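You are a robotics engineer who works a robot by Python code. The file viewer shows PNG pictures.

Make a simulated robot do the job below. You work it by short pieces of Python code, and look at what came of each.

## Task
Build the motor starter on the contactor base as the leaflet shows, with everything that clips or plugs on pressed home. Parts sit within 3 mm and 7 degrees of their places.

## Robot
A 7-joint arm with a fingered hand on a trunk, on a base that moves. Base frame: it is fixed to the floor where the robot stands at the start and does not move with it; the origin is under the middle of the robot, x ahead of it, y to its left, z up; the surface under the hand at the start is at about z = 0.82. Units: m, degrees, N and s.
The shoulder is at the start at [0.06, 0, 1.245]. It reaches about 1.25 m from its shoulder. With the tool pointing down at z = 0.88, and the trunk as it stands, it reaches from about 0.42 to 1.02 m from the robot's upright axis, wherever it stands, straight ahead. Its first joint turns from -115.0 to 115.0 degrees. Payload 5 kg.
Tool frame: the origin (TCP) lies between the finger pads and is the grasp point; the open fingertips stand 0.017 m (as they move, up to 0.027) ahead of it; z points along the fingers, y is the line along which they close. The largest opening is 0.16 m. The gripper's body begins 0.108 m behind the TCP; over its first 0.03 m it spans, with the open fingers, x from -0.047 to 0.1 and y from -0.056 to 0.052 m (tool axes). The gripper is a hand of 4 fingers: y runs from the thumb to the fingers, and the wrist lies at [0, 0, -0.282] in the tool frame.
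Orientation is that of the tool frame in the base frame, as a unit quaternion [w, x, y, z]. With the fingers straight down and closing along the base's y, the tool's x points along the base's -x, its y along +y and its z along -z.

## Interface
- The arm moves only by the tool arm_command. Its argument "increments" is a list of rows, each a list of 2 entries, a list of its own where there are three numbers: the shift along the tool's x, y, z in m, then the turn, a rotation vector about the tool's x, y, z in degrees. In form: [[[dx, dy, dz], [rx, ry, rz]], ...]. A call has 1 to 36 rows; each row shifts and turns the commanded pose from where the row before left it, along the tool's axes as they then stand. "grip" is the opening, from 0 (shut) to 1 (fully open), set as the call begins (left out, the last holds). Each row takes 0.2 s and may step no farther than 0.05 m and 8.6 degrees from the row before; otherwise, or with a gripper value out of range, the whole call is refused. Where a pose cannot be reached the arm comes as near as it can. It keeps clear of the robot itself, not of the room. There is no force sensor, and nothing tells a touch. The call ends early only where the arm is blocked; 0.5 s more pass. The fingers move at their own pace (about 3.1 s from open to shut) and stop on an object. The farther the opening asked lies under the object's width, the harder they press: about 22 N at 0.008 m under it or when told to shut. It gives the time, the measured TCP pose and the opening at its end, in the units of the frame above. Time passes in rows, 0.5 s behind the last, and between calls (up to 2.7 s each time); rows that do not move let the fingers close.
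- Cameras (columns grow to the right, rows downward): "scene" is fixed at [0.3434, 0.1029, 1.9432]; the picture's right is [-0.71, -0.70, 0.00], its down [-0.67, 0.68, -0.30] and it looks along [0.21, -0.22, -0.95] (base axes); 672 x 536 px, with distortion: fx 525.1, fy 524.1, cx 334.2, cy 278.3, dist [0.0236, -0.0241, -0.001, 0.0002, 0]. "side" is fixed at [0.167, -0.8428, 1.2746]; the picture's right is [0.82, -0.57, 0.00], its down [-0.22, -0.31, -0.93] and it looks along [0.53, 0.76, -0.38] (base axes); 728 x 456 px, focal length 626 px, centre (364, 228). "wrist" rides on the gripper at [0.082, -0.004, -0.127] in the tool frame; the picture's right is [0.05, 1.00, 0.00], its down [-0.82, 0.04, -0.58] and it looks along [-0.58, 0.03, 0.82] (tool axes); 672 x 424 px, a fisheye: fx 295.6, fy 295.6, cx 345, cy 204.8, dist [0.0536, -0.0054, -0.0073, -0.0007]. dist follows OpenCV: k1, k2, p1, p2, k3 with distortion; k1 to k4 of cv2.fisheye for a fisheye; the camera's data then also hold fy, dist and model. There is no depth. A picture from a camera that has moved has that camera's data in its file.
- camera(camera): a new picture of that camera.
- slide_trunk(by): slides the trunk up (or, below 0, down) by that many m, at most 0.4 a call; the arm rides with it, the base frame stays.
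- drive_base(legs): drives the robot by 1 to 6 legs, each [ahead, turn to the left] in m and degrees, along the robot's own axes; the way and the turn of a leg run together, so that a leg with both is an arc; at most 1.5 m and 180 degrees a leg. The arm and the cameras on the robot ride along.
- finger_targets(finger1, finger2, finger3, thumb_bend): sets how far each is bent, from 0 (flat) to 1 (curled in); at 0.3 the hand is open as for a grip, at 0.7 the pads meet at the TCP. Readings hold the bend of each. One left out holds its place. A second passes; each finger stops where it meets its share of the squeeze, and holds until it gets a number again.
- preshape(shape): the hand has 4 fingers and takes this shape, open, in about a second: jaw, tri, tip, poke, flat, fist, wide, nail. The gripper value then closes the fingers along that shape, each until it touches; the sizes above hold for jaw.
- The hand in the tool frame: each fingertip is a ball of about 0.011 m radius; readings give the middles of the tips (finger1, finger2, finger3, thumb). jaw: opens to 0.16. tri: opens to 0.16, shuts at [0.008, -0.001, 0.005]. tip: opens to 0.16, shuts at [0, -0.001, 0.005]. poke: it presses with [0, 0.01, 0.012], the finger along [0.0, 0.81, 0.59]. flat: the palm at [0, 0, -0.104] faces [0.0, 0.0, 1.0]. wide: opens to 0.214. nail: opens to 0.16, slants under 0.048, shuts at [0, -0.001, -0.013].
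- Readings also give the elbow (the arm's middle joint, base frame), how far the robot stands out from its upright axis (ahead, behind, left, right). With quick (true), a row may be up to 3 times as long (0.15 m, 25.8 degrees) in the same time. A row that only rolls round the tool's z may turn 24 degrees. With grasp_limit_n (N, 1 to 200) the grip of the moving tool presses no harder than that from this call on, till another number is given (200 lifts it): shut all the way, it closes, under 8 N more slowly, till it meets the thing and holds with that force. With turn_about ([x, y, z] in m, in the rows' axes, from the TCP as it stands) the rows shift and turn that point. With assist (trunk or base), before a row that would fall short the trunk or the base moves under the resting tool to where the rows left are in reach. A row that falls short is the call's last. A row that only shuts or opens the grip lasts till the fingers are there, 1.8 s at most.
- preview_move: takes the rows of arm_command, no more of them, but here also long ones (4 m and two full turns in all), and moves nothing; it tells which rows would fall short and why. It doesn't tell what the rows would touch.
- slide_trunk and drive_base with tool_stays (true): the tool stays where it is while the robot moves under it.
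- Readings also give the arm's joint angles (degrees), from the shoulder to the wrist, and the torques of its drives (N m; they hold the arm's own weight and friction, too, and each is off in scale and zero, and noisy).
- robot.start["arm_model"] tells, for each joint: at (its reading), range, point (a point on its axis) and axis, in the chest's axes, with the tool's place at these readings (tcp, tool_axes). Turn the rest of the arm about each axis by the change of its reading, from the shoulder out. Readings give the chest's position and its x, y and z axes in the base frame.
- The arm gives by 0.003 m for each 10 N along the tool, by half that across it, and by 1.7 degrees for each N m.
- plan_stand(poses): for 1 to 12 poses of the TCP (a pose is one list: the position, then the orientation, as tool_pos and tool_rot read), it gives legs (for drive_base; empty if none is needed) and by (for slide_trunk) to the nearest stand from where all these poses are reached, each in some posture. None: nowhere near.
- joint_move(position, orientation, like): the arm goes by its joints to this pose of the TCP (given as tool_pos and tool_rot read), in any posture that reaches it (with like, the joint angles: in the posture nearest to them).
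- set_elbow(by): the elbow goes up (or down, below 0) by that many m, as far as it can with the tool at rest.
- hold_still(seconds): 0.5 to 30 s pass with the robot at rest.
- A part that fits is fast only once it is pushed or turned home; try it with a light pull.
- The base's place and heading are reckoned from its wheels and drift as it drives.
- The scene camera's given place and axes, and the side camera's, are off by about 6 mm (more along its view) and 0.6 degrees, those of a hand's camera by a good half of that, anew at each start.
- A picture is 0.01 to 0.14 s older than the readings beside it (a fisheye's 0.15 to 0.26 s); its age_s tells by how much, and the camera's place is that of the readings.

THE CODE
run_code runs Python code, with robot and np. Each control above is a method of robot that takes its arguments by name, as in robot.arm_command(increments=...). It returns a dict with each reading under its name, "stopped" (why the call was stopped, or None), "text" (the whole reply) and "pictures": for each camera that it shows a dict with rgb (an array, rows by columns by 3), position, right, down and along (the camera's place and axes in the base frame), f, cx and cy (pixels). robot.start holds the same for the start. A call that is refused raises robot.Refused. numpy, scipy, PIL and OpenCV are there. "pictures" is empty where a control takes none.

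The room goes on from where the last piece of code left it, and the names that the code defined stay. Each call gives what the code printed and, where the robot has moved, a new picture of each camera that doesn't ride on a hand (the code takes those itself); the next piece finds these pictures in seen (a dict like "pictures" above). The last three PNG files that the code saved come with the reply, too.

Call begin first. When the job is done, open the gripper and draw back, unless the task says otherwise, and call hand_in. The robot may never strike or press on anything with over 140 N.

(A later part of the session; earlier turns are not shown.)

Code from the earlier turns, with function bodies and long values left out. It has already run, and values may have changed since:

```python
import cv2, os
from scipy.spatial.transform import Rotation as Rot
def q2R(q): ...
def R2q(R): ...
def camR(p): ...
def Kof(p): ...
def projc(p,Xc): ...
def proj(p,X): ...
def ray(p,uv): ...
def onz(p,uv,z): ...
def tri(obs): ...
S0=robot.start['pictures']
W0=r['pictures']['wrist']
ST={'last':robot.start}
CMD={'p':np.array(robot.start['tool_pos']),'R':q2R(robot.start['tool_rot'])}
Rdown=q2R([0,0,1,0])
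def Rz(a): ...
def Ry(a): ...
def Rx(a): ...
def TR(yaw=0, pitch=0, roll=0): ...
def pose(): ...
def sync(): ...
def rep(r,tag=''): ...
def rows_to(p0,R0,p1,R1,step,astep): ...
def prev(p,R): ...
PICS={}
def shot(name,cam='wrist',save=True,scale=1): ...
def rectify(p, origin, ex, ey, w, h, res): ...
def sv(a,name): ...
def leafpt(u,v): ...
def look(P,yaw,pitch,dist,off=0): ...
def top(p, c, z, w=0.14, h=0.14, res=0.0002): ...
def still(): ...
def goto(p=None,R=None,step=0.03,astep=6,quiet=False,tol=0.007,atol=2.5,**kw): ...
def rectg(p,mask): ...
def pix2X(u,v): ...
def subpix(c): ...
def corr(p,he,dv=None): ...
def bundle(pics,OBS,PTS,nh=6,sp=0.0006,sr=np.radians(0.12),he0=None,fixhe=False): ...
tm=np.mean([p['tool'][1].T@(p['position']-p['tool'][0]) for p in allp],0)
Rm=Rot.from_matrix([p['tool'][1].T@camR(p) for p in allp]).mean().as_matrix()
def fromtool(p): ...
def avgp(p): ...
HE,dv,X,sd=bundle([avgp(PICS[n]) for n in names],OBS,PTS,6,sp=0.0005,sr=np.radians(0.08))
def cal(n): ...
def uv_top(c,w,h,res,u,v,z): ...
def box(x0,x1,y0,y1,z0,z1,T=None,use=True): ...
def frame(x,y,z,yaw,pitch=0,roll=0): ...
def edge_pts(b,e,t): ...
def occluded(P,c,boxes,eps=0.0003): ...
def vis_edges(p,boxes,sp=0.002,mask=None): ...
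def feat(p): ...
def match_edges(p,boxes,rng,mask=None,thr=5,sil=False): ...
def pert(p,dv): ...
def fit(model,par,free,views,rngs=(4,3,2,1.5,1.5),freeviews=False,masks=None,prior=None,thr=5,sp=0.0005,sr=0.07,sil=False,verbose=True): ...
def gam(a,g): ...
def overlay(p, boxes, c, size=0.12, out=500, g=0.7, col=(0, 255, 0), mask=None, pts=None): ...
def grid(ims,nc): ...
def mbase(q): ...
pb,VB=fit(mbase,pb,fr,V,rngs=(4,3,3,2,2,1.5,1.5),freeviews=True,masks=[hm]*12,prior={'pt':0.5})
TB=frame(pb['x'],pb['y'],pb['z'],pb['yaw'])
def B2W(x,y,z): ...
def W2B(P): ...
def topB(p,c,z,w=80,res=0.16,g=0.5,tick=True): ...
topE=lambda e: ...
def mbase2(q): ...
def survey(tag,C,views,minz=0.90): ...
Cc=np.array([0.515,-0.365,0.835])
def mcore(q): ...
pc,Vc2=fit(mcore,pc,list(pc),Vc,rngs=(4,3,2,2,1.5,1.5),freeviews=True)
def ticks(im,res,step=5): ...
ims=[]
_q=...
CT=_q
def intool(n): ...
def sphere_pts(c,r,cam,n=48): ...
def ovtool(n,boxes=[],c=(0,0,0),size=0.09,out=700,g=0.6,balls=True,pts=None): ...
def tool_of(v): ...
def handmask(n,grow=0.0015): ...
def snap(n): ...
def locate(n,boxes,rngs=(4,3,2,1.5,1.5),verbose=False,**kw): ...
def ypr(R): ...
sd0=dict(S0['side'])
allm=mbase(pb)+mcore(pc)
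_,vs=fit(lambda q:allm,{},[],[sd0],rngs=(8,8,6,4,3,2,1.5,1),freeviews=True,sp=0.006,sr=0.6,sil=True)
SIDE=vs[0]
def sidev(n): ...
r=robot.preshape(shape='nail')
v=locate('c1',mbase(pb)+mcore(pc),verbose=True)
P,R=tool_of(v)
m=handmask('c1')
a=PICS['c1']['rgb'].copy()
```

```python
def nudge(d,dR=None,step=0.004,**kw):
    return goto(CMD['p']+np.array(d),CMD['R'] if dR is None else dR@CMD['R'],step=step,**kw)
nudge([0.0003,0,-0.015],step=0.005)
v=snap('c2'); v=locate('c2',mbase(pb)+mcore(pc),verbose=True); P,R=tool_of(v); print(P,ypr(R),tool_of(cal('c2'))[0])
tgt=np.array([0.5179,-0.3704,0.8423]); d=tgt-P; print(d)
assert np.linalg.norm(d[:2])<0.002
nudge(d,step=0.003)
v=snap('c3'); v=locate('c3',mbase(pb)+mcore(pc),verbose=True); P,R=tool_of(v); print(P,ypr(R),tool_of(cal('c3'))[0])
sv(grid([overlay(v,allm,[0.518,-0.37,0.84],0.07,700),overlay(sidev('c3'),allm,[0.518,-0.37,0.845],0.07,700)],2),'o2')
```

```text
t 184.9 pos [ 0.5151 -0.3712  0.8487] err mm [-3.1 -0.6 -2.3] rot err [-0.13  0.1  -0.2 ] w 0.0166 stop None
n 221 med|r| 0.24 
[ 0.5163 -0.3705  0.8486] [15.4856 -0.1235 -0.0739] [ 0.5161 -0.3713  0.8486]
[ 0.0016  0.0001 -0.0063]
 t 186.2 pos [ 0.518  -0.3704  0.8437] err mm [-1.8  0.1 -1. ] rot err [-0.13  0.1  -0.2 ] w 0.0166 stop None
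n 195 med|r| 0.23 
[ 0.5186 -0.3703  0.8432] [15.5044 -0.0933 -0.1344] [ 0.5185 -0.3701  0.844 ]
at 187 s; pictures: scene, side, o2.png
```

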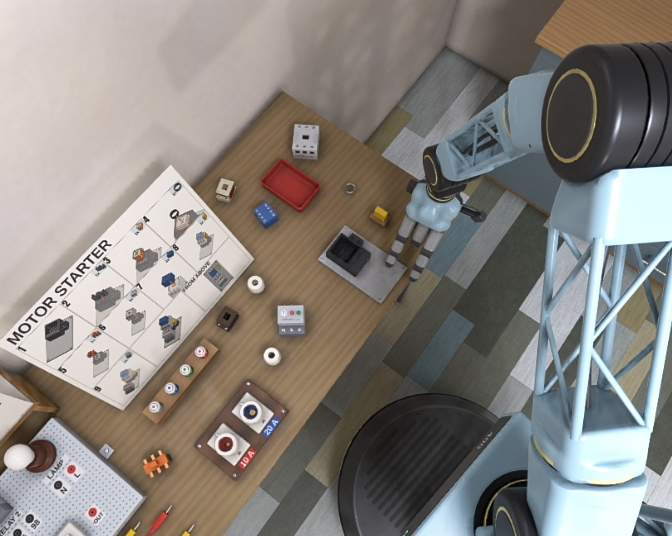

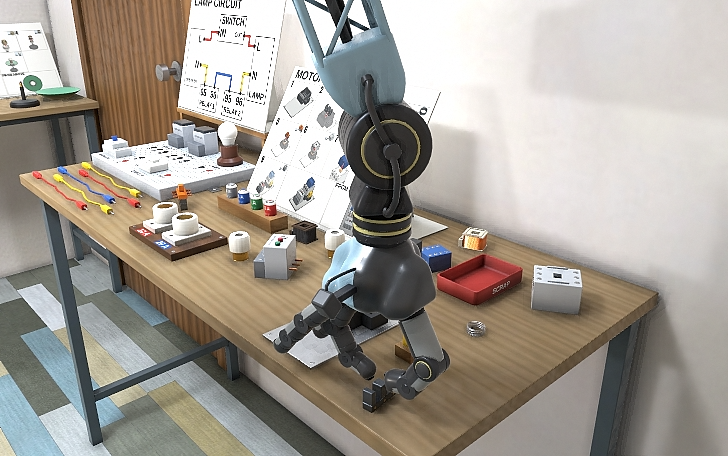

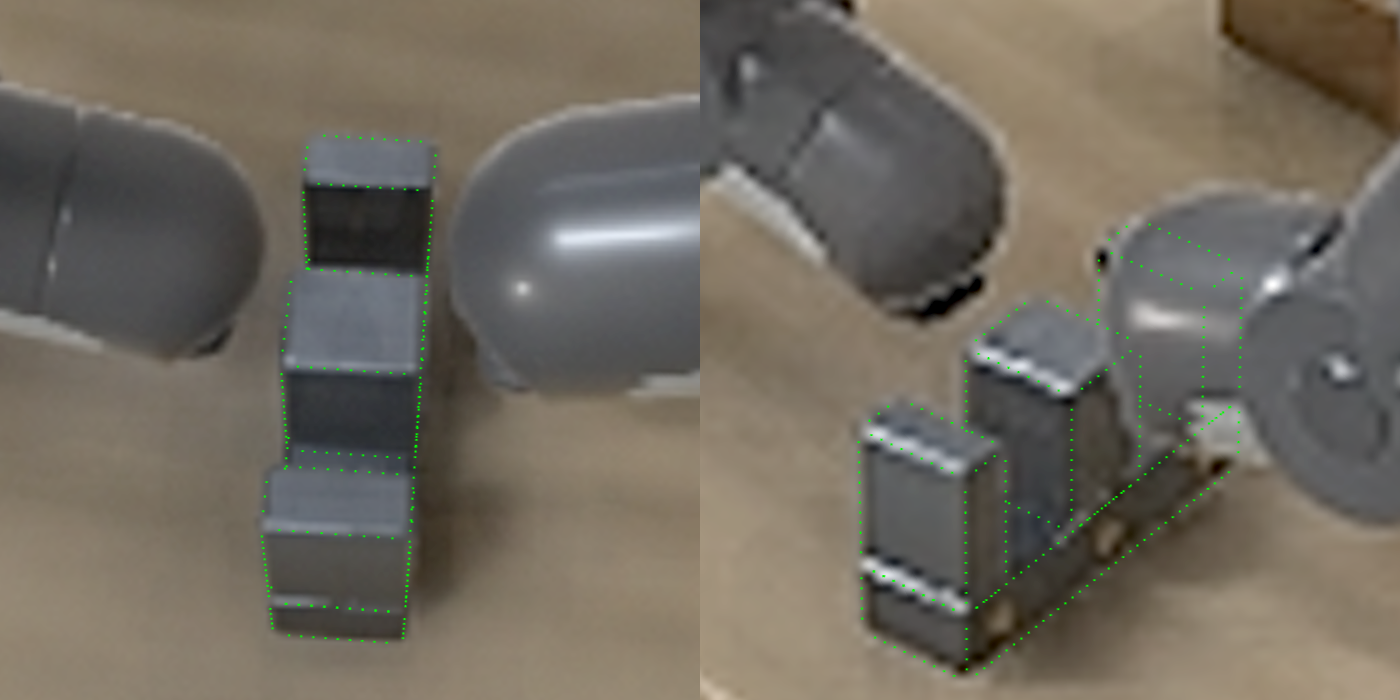

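```python
def grip(g,lim=None,wait=1.0):
    kw={} if lim is None else {'grasp_limit_n':lim}
    r=robot.arm_command(increments=[[[0,0,0],[0,0,0]]],grip=g,**kw); r=robot.hold_still(seconds=wait); ST['last']=r
    print('grip',g,'w',r['gripper_width'],'tips',np.array(r['fingertips'])[[1,3]].tolist()); return r
nudge([-0.0002,0,-0.0013])
v=snap('c4'); v=locate('c4',mbase(pb)+mcore(pc),verbose=True); P,R=tool_of(v); print(P,ypr(R),tool_of(cal('c4'))[0])
grip(0,10,1.5)
v=snap('c5'); v5=locate('c5',mbase(pb)+mcore(pc),verbose=True); P,R=tool_of(v5); print(P,ypr(R),tool_of(cal('c5'))[0])
sv(grid([overlay(v5,allm,[0.518,-0.37,0.84],0.07,700),overlay(sidev('c5'),allm,[0.518,-0.37,0.845],0.07,700)],2),'o2')
```

```text
t 187.2 pos [ 0.5191 -0.3703  0.8425] err mm [-0.5  0.2 -0.9] rot err [-0.14  0.21 -0.2 ] w 0.0166 stop None
n 200 med|r| 0.23 
[ 0.5193 -0.3698  0.842 ] [15.4941 -0.0815 -0.0821] [ 0.5194 -0.3697  0.8426]
grip 0 w 0.0057 tips [[-0.0005, 0.0134, -0.0111], [-0.0008, -0.0178, -0.0138]]
n 129 med|r| 0.32 
[ 0.5194 -0.3695  0.8419] [15.4759 -0.1172 -0.1276] [ 0.5194 -0.3696  0.8427]
at 191 s; pictures: scene, side, o2.png
```

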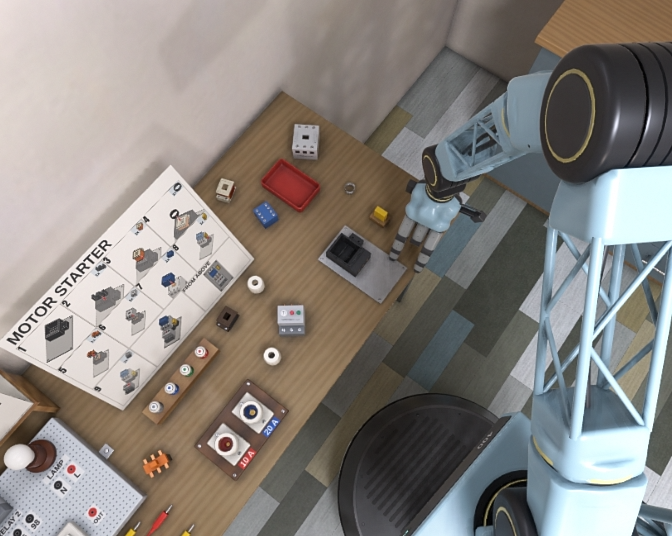

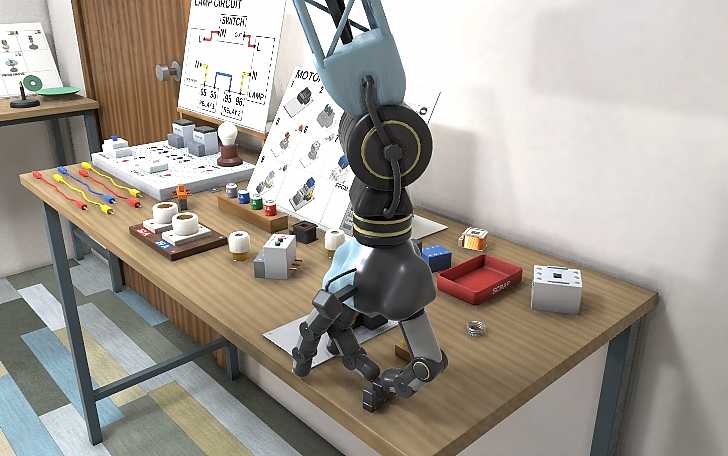

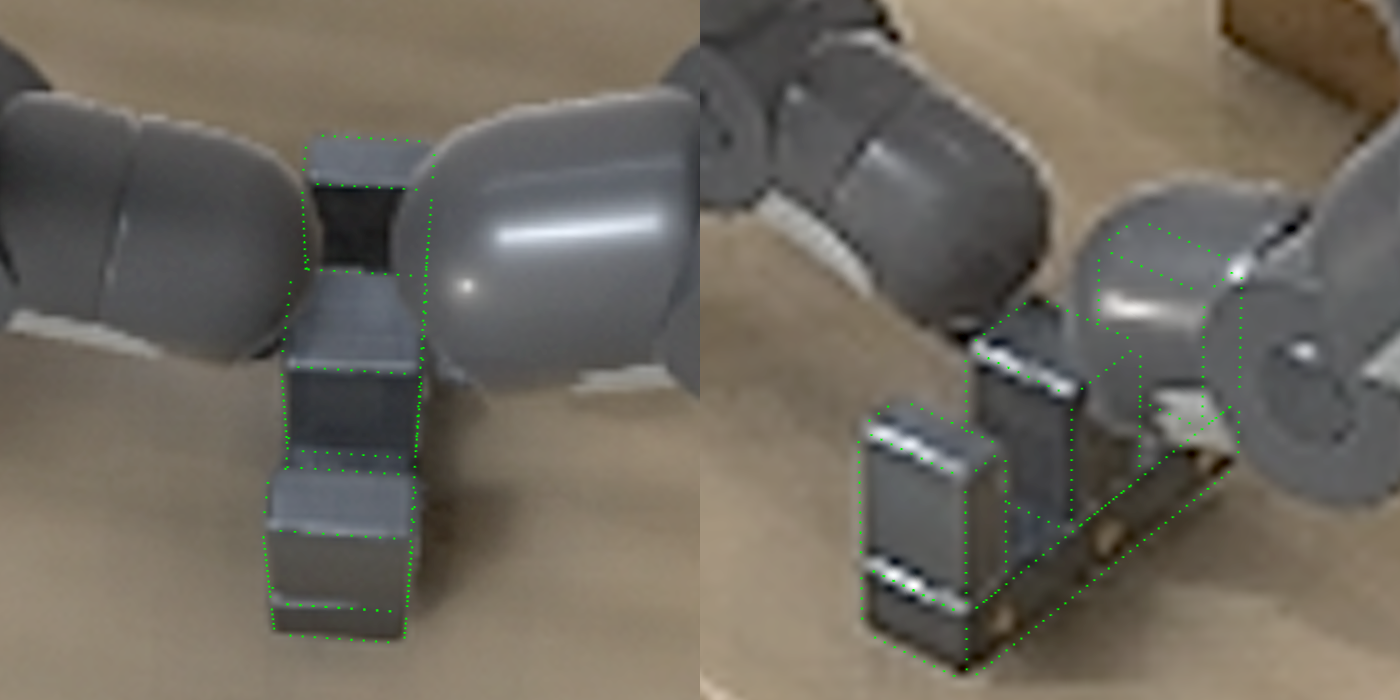

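```python
print(ST['last']['fingertips'],ST['last']['bend'])
nudge([0,0,0.008],step=0.002)
v=snap('c6'); print(ST['last']['gripper_width'],ST['last']['fingertips'])
def held(model,par,n,side=True,free=('x','y','z','yaw','pitch','roll'),rngs=(4,3,2,1.5,1.5),view=None,prior=None,thr=5):
    v=view or cal(n); views=[v]+([sidev(n)] if side else []); ms=[handmask(n)]+([None] if side else [])
    q,_=fit(model,par,list(free),views,rngs=rngs,masks=ms,prior=prior,thr=thr); return q
q=dict(pc); q.update(pitch=0,roll=0,z=pc['z']+5)
q=held(mcore,q,'c6',side=False,prior=dict(pitch=3,roll=3))
sv(grid([overlay(v,mcore(q),[0.518,-0.37,0.845],0.07,700),overlay(sidev('c6'),mcore(q),[0.518,-0.37,0.845],0.07,700)],2),'o2')
```

```text
[[0.0298, 0.0945, 0.0042], [-0.0005, 0.0134, -0.0111], [-0.0305, 0.0943, 0.0051], [-0.0008, -0.0178, -0.0138]] [0.27, 0.73, 0.26, 0.59]
 t 192.5 pos [ 0.5189 -0.3704  0.8491] err mm [-0.7  0.1 -2.3] rot err [-0.13  0.1  -0.2 ] w 0.005 stop None
0.005 [[0.0298, 0.0945, 0.0042], [-0.0005, 0.0134, -0.0111], [-0.0305, 0.0943, 0.0051], [-0.0008, -0.0178, -0.0138]]
n 79 med|r| 0.37 x=517.12(0.28) y=-371.11(0.25) z=828.01(0.48) yaw=16.03(0.45) pitch=-0.24(0.39) roll=1.94(0.62)
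at 193 s; pictures: scene, side, o2.png
```

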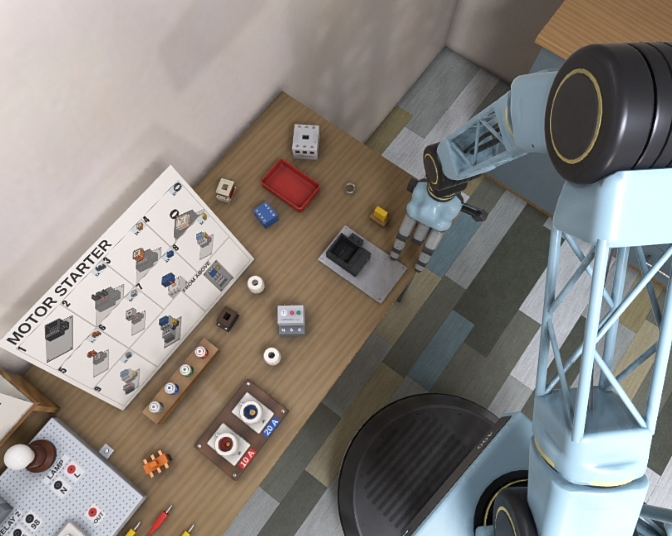

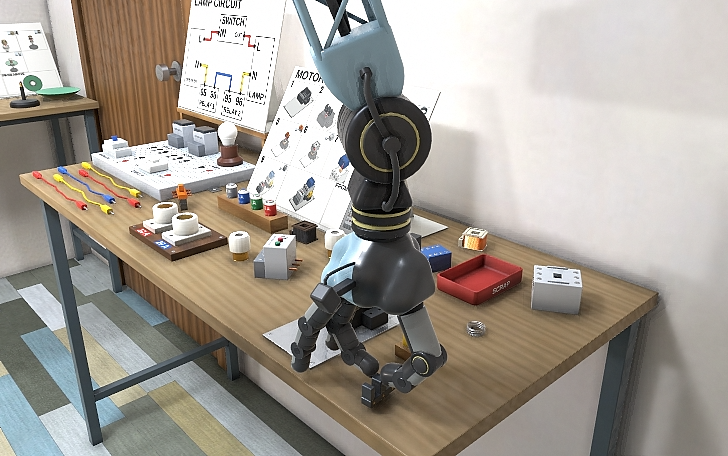

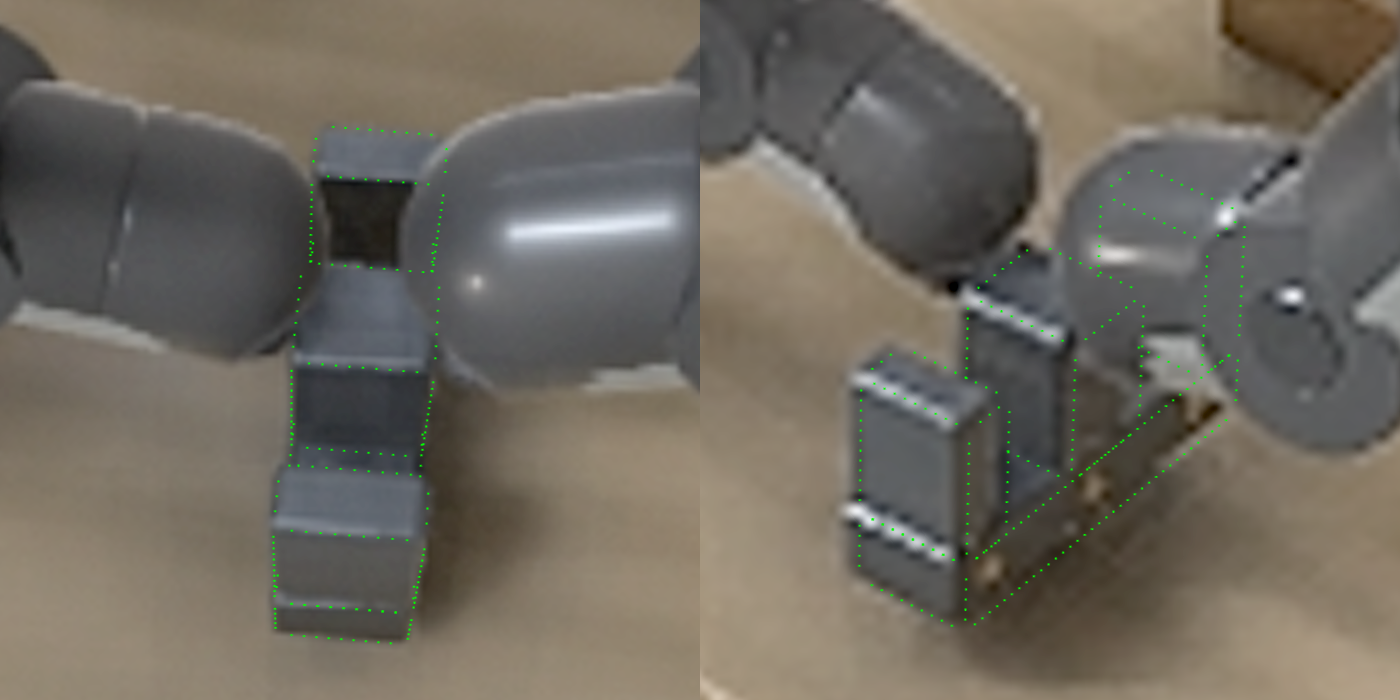

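```python
def Tq(q): return frame(q['x'],q['y'],q['z'],q['yaw'],q.get('pitch',0),q.get('roll',0))
def setT(q,T):
    q=dict(q); e=Rot.from_matrix(T[0]).as_euler('ZYX',degrees=True); q.update(x=T[1][0]*1e3,y=T[1][1]*1e3,z=T[1][2]*1e3,yaw=e[0],pitch=e[1],roll=e[2]); return q
def rel(v,q):
    P,R=tool_of(v); T=Tq(q); return (R.T@T[0],R.T@(T[1]-P))
def app(v,rl,q):
    P,R=tool_of(v); return setT(q,(R@rl[0],P+R@rl[1]))
def toolfor(rl,T):
    R=T[0]@rl[0].T; return T[1]-R@rl[1],R
def inB(q):
    T=Tq(q); e=Rot.from_matrix(TB[0].T@T[0]).as_euler('ZYX',degrees=True); return W2B(T[1]).round(2),e.round(2)
REL=rel(cal('c6'),q); print(REL)
nudge([0,0,0.03],step=0.006); nudge([0,0,0.05],step=0.012)
Tt=(TB[0]@Rz(-90),B2W(0,0,60)); P,R=toolfor(REL,Tt); print(P,ypr(R))
goto(P+[0,0,0.025],R,step=0.012,astep=4); goto(P,R,step=0.008)
print(ST['last']['joint angles'],ST['last']['gripper_width'])
v=snap('c7'); q=app(v,REL,pc)
def basem(): return mbase(pb)
v=locate('c7',basem()+[dict(b,use=False) for b in mcore(q)],verbose=True); print(tool_of(v)[0]-tool_of(cal('c7'))[0])
q=held(mcore,app(v,REL,pc),'c7',side=False,view=v,prior=dict(pitch=3,roll=3)); print(inB(q))
sv(grid([overlay(v,mcore(q)+basem(),B2W(0,0,50),0.12,750),overlay(sidev('c7'),mcore(q)+basem(),B2W(0,0,50),0.12,750)],2),'o2')
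```

```text
(array([[-0.9999,  0.0108,  0.0068],
       [ 0.0105,  0.9993, -0.0351],
       [-0.0071, -0.035 , -0.9994]]), array([ 0.0017, -0.0002,  0.0211]))
 t 194.3 pos [ 0.5187 -0.3703  0.8817] err mm [-0.9  0.2  0.3] rot err [-0.13  0.1  -0.2 ] w 0.005 stop None
 t 195.7 pos [ 0.5186 -0.3698  0.932 ] err mm [-1.   0.7  0.6] rot err [-0.13  0.1  -0.2 ] w 0.005 stop None
[ 0.6054 -0.1996  0.9056] [-83.049   -0.3871  -2.0111]
 t 201.3 pos [ 0.604  -0.1989  0.9296] err mm [-1.4  0.7 -1. ] rot err [-0.27  0.06 -0.22] w 0.0001 stop None
 t 202.7 pos [ 0.6054 -0.1986  0.904 ] err mm [-0.   1.  -1.6] rot err [-0.27  0.06 -0.14] w 0.0001 stop None
[6.9, 42.7, -15.7, 114.6, 21.7, 27.3, -45.2] 0.0001
n 385 med|r| 0.18 
[ 0.0001 -0.0005  0.0002]
n 36 med|r| 0.24 x=602.12(0.28) y=-193.51(0.98) z=885.13(1.70) yaw=-83.28(0.82) pitch=3.80(1.11) roll=-2.63(0.72)
(array([-1.51,  4.64, 60.65]), array([-90.84,   3.8 ,  -2.63]))
at 203 s; pictures: scene, side, o2.png
```

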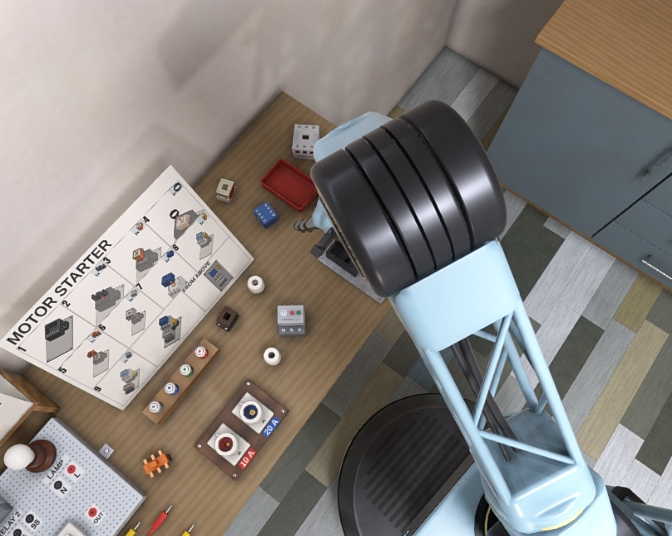

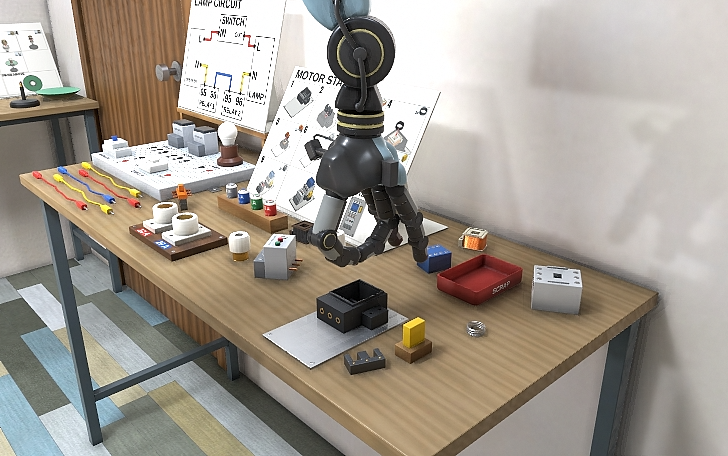

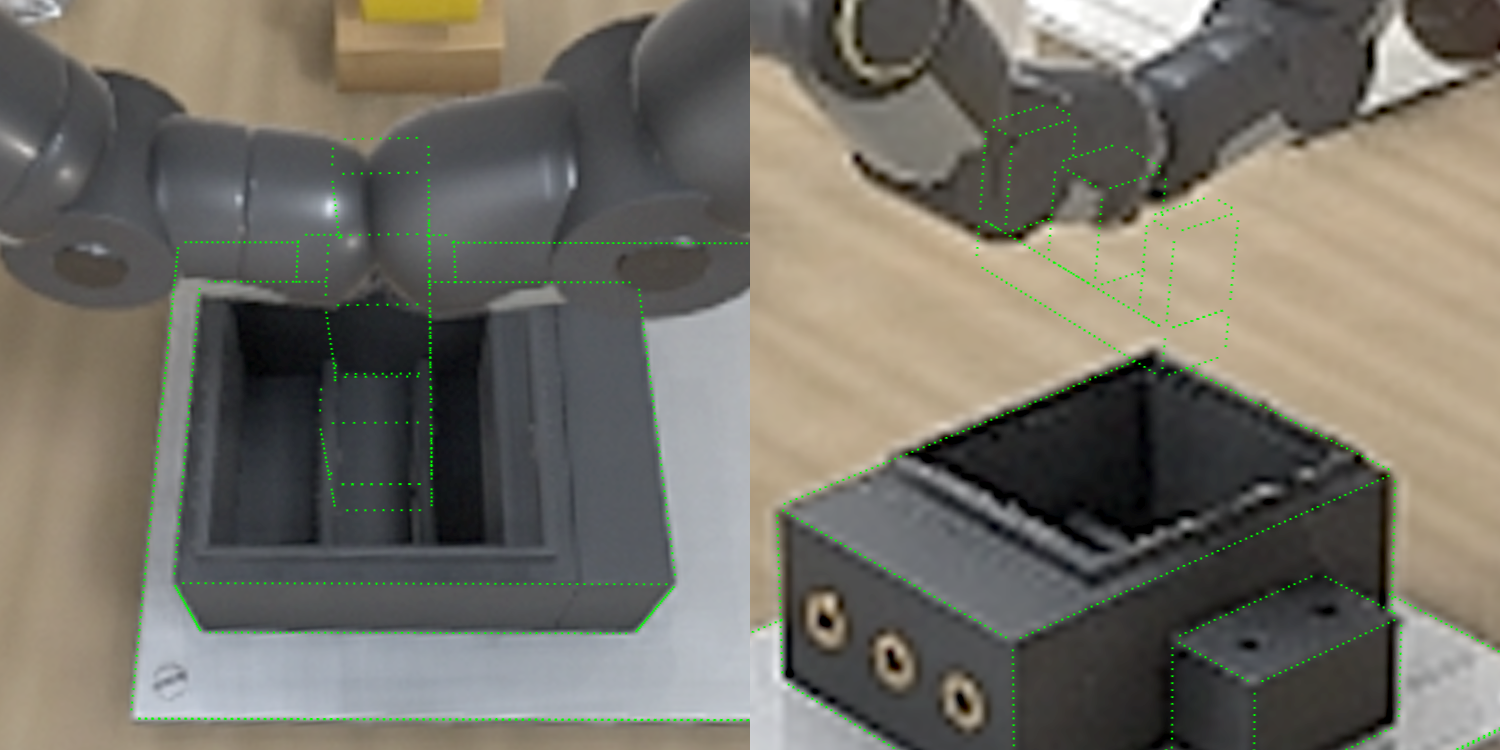

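```python
goto(CMD['p']+[0,0,0.05])
r=robot.preshape(shape='jaw'); ST['last']=r; grip(1,200,0.5)
Cc=onz(SIDE,[(365,362)],0.83)[0]; print(Cc)
cn=survey('coreF',Cc,[(-80,-30,0.2),(-80,0,0.2),(-30,-5,0.2),(10,-30,0.2),(10,5,0.2),(55,0,0.2)],minz=0.895)
goto(CMD['p']+[0,0,0.03]); print(ST['last']['joint angles'],ST['last']['elbow'])
sv(grid([overlay(cal(n),[],Cc,0.10) for n in cn],3),'o')
sv(ticks(top(cal(cn[3]),Cc,0.834,0.24,0.24,0.00025),0.25,10),'o2')
```

```text
t 203.9 pos [ 0.6033 -0.2007  0.9558] err mm [-2.1 -1.1  0.2] rot err [-0.26 -0.1  -0.14] w 0.0001 stop None
grip 1 w 0.1594 tips [[0.0003, 0.0899, 0.0062], [0.0004, -0.0934, 0.0038]]
[ 0.5406 -0.3099  0.83  ]
 t 219.0 pos [ 0.5037 -0.3675  0.943 ] err mm [-1.   0.3 -2.2] rot err [-0.15  0.05 -0.49] w 0.1594 stop None
[59.0, 39.2, 23.8, 117.1, -31.4, 29.8, -156.8] [0.2538, -0.2862, 1.606]
at 219 s; pictures: scene, side, o.png, o2.png
```

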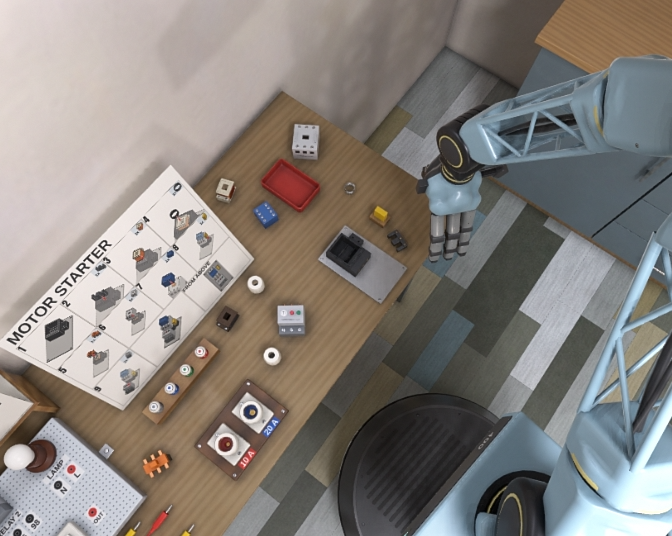

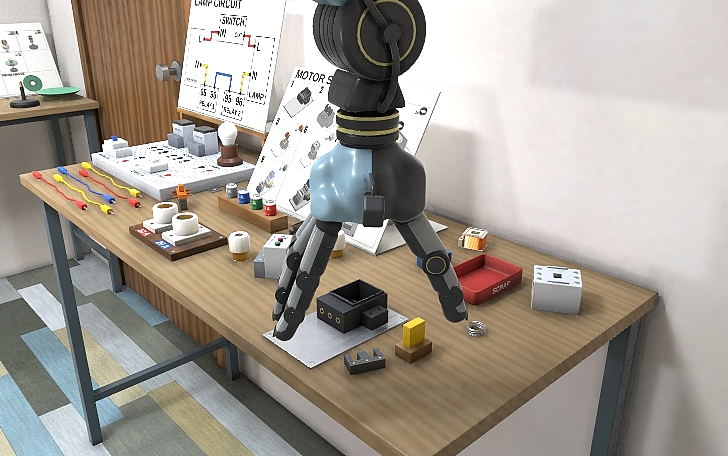

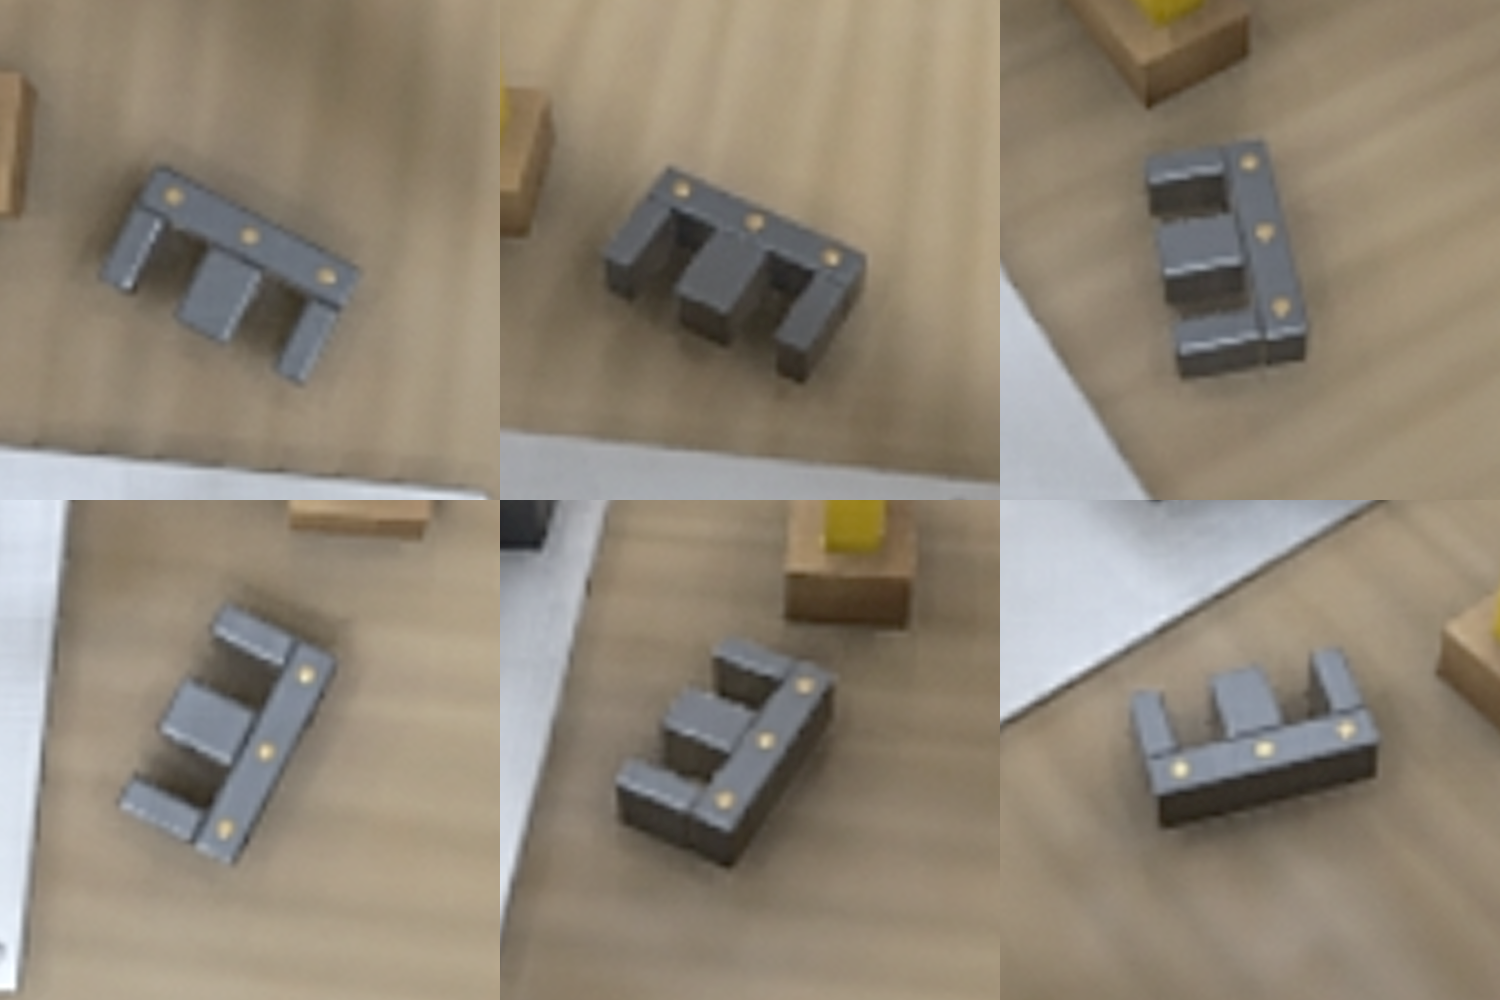

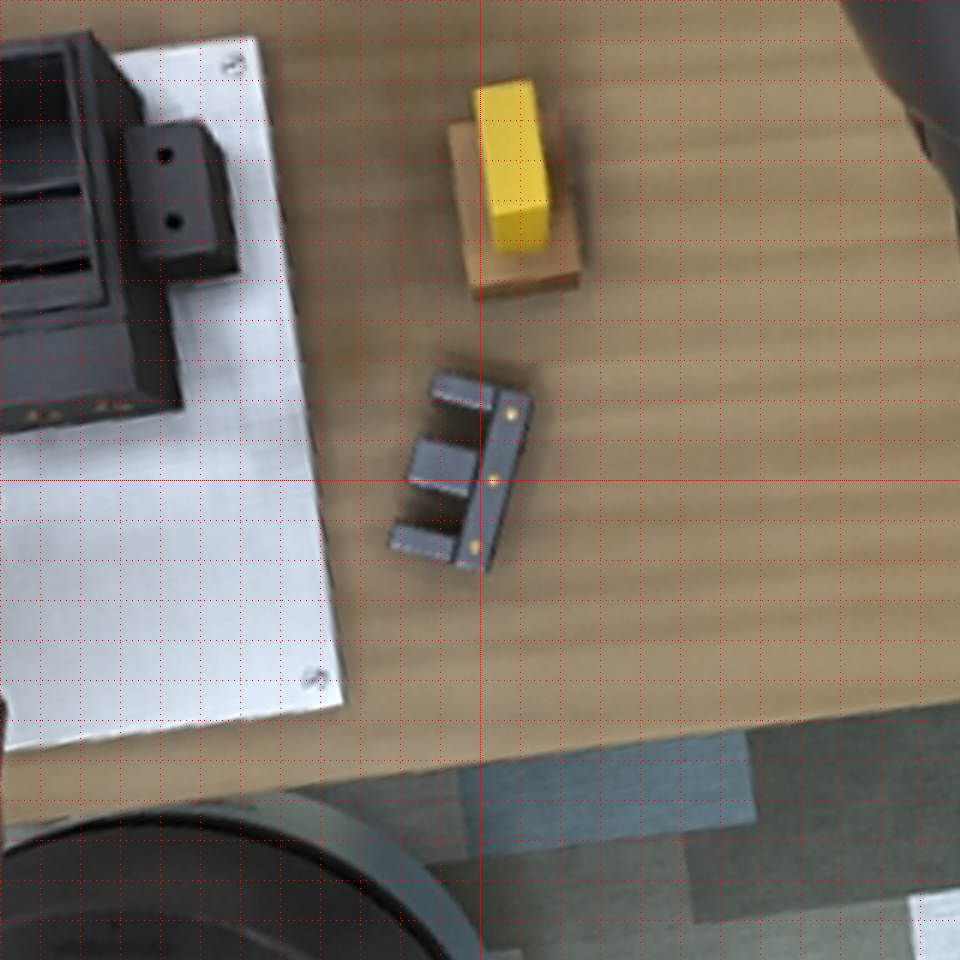

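```python
q=dict(pc); q.update(x=539.5,y=-317.5,z=828,yaw=-14,pitch=0,roll=-90)
Vc=[cal(n) for n in cn]
pcF,Vc2=fit(mcore,q,['x','y','z','yaw','L','w','h','h0','c','o'],Vc,rngs=(4,3,2,2,1.5,1.5),freeviews=True)
sv(grid([overlay(v,mcore(pcF),Cc,0.08,400) for v in Vc2],3),'o')
goto([0.52,-0.36,1.0],TR(-75,0))
r=robot.preshape(shape='tip'); ST['last']=r; grip(0.3,None,1.5)
def ft(**k):
    r=robot.finger_targets(**k); r=robot.hold_still(seconds=1.5); ST['last']=r; print(k,'w',r['gripper_width'],r['shape'],r['bend'],r['fingertips']); return r
ft(finger1=1,finger3=1); shot('t1',save=False); shot('t1s','side',save=False)
ft(finger2=0.62,thumb_bend=0.62); ft(finger2=0.68,thumb_bend=0.68); ft(finger2=0.5,thumb_bend=0.5)
ft(finger1=0,finger3=0); shot('t2',save=False); shot('t2s','side',save=False)
sv(grid([np.hstack([PICS[s]['rgb'],cv2.resize(PICS[s+'s']['rgb'][50:350,250:550],(424,424),interpolation=cv2.INTER_CUBIC)]) for s in ('t1','t2')],1),'h')
```

```text
n 869 med|r| 0.27 x=539.80(0.27) y=-317.06(0.23) z=827.26(0.53) yaw=-15.03(0.14) L=22.68(0.07) w=6.52(0.09) h=25.55(0.12) h0=8.51(0.09) c=5.70(0.07) o=16.35(0.07)
 t 223.9 pos [ 0.5181 -0.3591  1.0004] err mm [-1.9  0.9  0.4] rot err [-0.21 -0.27 -0.21] w 0.1594 stop None
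grip 0.3 w 0.0488 tips [[-0.0001, 0.0337, 0.006], [0.0001, -0.0376, 0.0036]]
{'finger1': 1, 'finger3': 1} w 0.0587 fingers [0.57, 0.58, 0.61, 0.58] [[0.0299, 0.0286, 0.0176], [-0.0001, 0.0337, 0.006], [-0.0298, 0.0207, 0.0162], [0.0001, -0.0376, 0.0036]]
{'finger2': 0.62, 'thumb_bend': 0.62} w 0.0195 fingers [0.81, 0.62, 0.79, 0.62] [[0.0295, -0.0152, -0.006], [-0.0001, 0.0262, 0.0058], [-0.0299, -0.0144, -0.0031], [0.0005, -0.0277, 0.0043]]
{'finger2': 0.68, 'thumb_bend': 0.68} w 0.0373 fingers [0.94, 0.68, 0.94, 0.39] [[0.0299, -0.0271, -0.0378], [0.0004, 0.0142, 0.0058], [-0.03, -0.0263, -0.0369], [-0.0003, -0.0151, 0.0028]]
{'finger2': 0.5, 'thumb_bend': 0.5} w 0.0442 fingers [1.0, 0.5, 1.0, 0.46] [[0.0291, -0.0252, -0.0537], [-0.0004, 0.0494, 0.007], [-0.0301, -0.0244, -0.0533], [0.0001, -0.0404, -0.005]]
{'finger1': 0, 'finger3': 0} w 0.0744 fingers [0.62, 0.5, 0.62, 0.5] [[0.0295, 0.0309, -0.0028], [-0.0004, 0.0494, 0.007], [-0.0304, 0.0318, -0.0029], [0.0, -0.0528, 0.0045]]
at 243 s; pictures: scene, side, o.png, h.png
```

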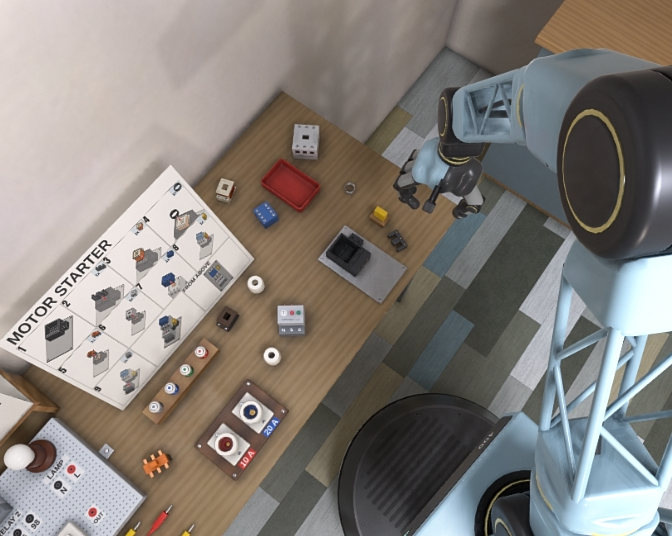

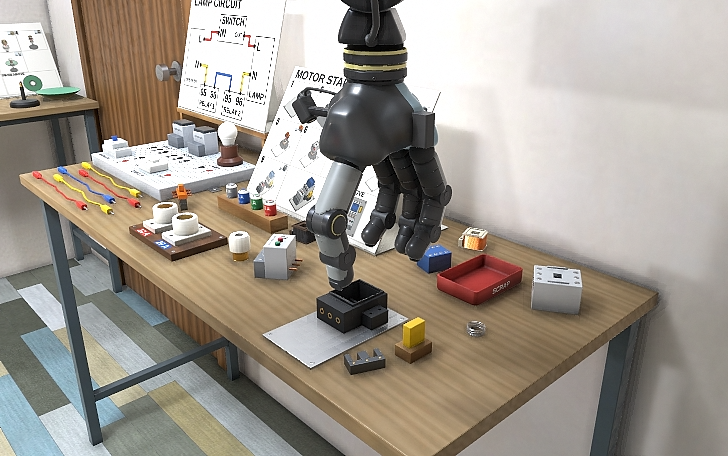

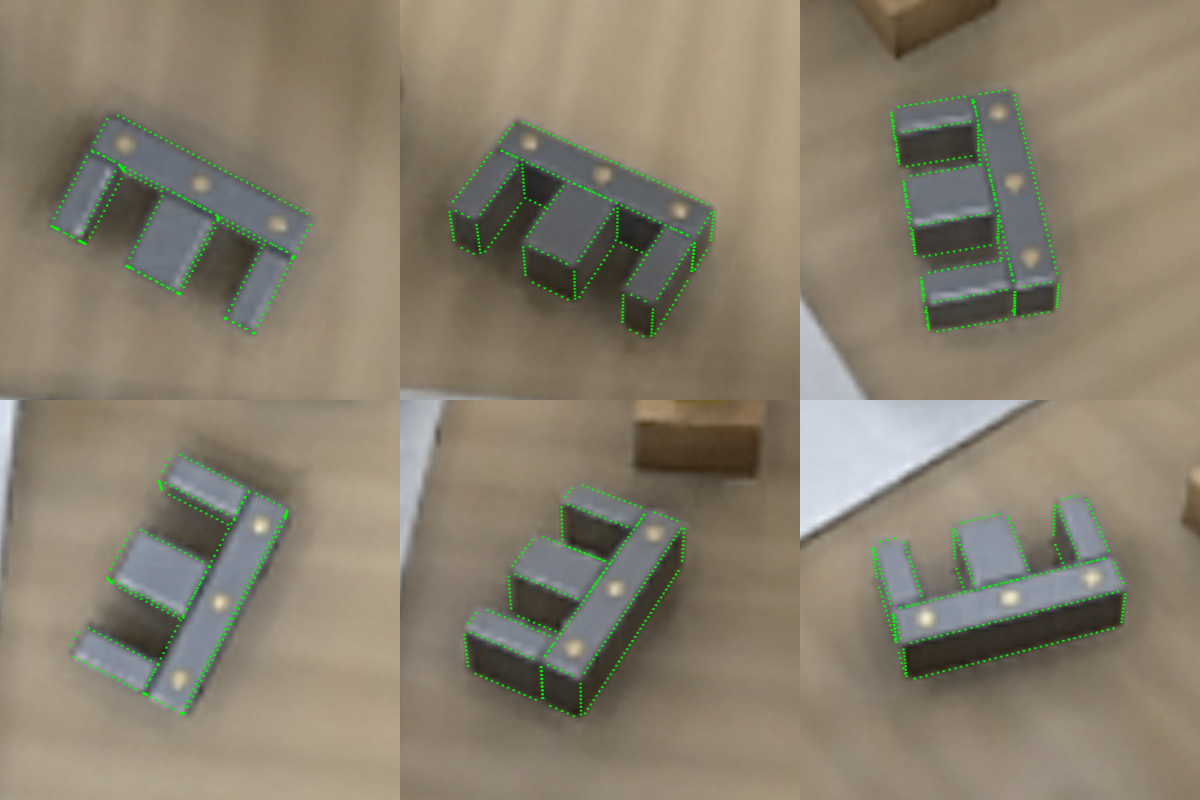

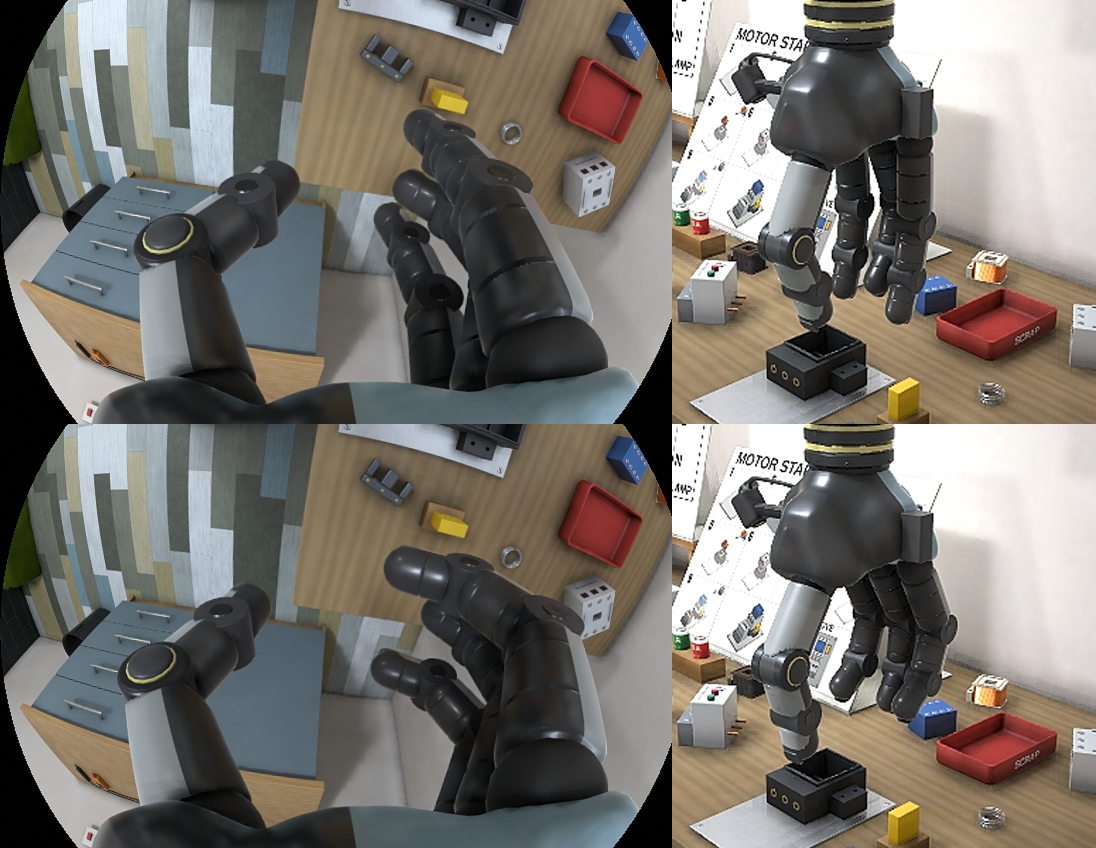

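```python
ZT=0.8207
for shp in ('nail','tip'):
    r=robot.preshape(shape=shp); r=robot.hold_still(seconds=3); print(shp,r['fingertips'],r['gripper_width'])
    for g in (0.2,0.1,0.05,0.02,0,0.1):
        r=robot.arm_command(increments=[[[0,0,0],[0,0,0]]],grip=g); r=robot.hold_still(seconds=2); ST['last']=r; print(g,r['fingertips'],r['gripper_width'],r['bend'])
```

```text
nail [[0.0299, 0.1245, -0.0147], [0.0002, 0.0897, 0.0059], [-0.0305, 0.1249, -0.0145], [-0.0005, -0.0921, 0.0041]] 0.1595
0.2 [[0.0292, 0.1246, -0.0148], [-0.0007, 0.0273, -0.0121], [-0.0294, 0.1204, -0.0125], [-0.0006, -0.0287, -0.0145]] 0.0327 [0.01, 0.67, 0.03, 0.52]
0.1 [[0.0308, 0.1226, -0.0132], [-0.0007, 0.0181, -0.0118], [-0.0298, 0.1238, -0.0149], [0.0, -0.0201, -0.0138]] 0.0158 [0.02, 0.71, 0.02, 0.57]
0.05 [[0.03, 0.1236, -0.0148], [-0.0007, 0.0143, -0.0123], [-0.0301, 0.1239, -0.0154], [0.0004, -0.0168, -0.0141]] 0.0086 [0.02, 0.73, 0.02, 0.59]
0.02 [[0.0298, 0.1256, -0.0154], [0.0001, 0.0123, -0.0119], [-0.0307, 0.1219, -0.012], [0.0005, -0.0135, -0.0142]] 0.0029 [0.01, 0.74, 0.03, 0.85]
0 [[0.0304, 0.0948, 0.0043], [-0.0001, 0.0068, -0.0121], [-0.0287, 0.0987, 0.0029], [-0.0005, -0.0098, -0.0146]] 0.0 [0.27, 0.76, 0.24, 0.85]
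0.1 [[0.0299, 0.1223, -0.0129], [0.0001, 0.0181, -0.0122], [-0.0302, 0.1255, -0.0152], [0.0, -0.021, -0.0145]] 0.0157 [0.03, 0.71, 0.02, 0.57]
tip [[0.0299, 0.1223, -0.0129], [0.0006, 0.0915, 0.0067], [-0.0302, 0.1255, -0.0152], [0.0001, -0.091, 0.0036]] 0.1593
0.2 [[0.0297, 0.1245, -0.0144], [-0.0002, 0.0262, 0.0071], [-0.0295, 0.1221, -0.0131], [0.0, -0.0293, 0.0043]] 0.0318 [0.01, 0.62, 0.02, 0.62]
0.1 [[0.0297, 0.1245, -0.0144], [0.0, 0.018, 0.0061], [-0.03, 0.1237, -0.0131], [-0.0003, -0.0212, 0.0041]] 0.0163 [0.01, 0.66, 0.02, 0.65]
0.05 [[0.0298, 0.1237, -0.0148], [-0.0002, 0.0132, 0.0052], [-0.0293, 0.1236, -0.0151], [0.0003, -0.0169, 0.0041]] 0.0075 [0.02, 0.68, 0.02, 0.68]
0.02 [[0.0294, 0.1247, -0.015], [-0.0002, 0.0124, 0.006], [-0.0301, 0.1178, -0.0089], [-0.0001, -0.0146, 0.005]] 0.0035 [0.02, 0.69, 0.06, 0.69]
0 [[0.0302, 0.0957, 0.0047], [-0.0003, 0.0079, 0.0047], [-0.0295, 0.1063, 0.0], [-0.0003, -0.0072, 0.0028]] 0.0001 [0.27, 0.71, 0.17, 0.7]
0.1 [[0.0295, 0.1248, -0.0154], [0.0006, 0.0177, 0.0067], [-0.0296, 0.1239, -0.0152], [0.0001, -0.0207, 0.0047]] 0.0143 [0.01, 0.66, 0.02, 0.67]
at 292 s; pictures: scene, side
```

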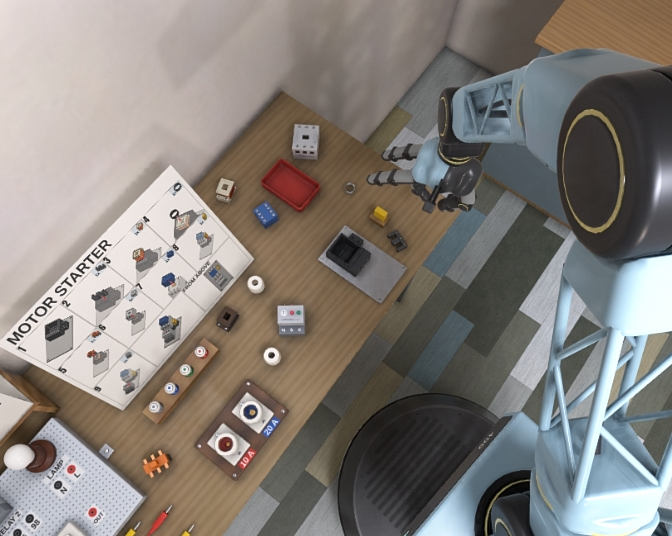

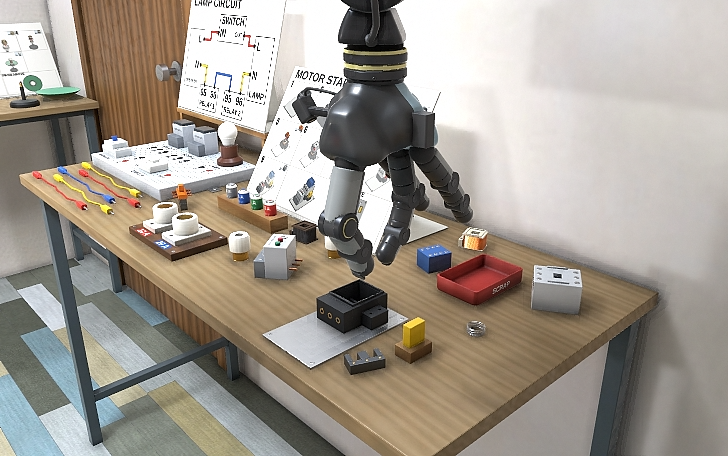

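```python
sv(ticks(top(cal('core0'),[0.55,-0.40],ZT,0.24,0.24,0.00025),0.25,10),'o')
r=robot.preshape(shape='tip'); ST['last']=r
Tc=Tq(pcF); cc=Tc[0]@np.array([0,0,0.01275])+Tc[1]; print(cc)
goto([cc[0],cc[1],0.96],TR(-135,0),grip=0.22); goto([cc[0],cc[1],0.93],TR(-195,0)); print(ST['last']['joint angles'],ST['last']['elbow'])
goto([cc[0],cc[1],0.862],step=0.015); grip(0.22,None,1)
v=snap('d1'); v=locate('d1',mbase(pb)+mcore(pcF),verbose=True); P,R=tool_of(v); print(P,ypr(R),tool_of(cal('d1'))[0])
sv(grid([overlay(v,mcore(pcF),cc,0.1,600),overlay(sidev('d1'),mcore(pcF),cc,0.1,600)],2),'o2')
```

```text
[ 0.5431 -0.3047  0.8273]
 t 296.1 pos [ 0.5418 -0.3044  0.9598] err mm [-1.3  0.3 -0.2] rot err [-0.21 -0.09 -0.08] w 0.0352 stop None
 t 298.5 pos [ 0.5423 -0.3027  0.9306] err mm [-0.8  2.   0.6] rot err [-0.26 -0.2  -0.29] w 0.0352 stop None
[6.8, 42.2, -31.2, 118.0, 42.3, 31.0, 36.5] [0.4171, -0.0663, 1.5901]
 t 300.0 pos [ 0.5417 -0.3063  0.8624] err mm [-1.4 -1.6  0.4] rot err [-0.24 -0.08 -0.06] w 0.0352 stop None
grip 0.22 w 0.0352 tips [[0.0001, 0.0274, 0.0064], [0.0005, -0.03, 0.0043]]
n 560 med|r| 0.2 
[ 0.5422 -0.3057  0.8628] [164.8627  -0.1783   0.214 ] [ 0.5422 -0.3053  0.8627]
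at 302 s; pictures: scene, side, o.png, o2.png
```

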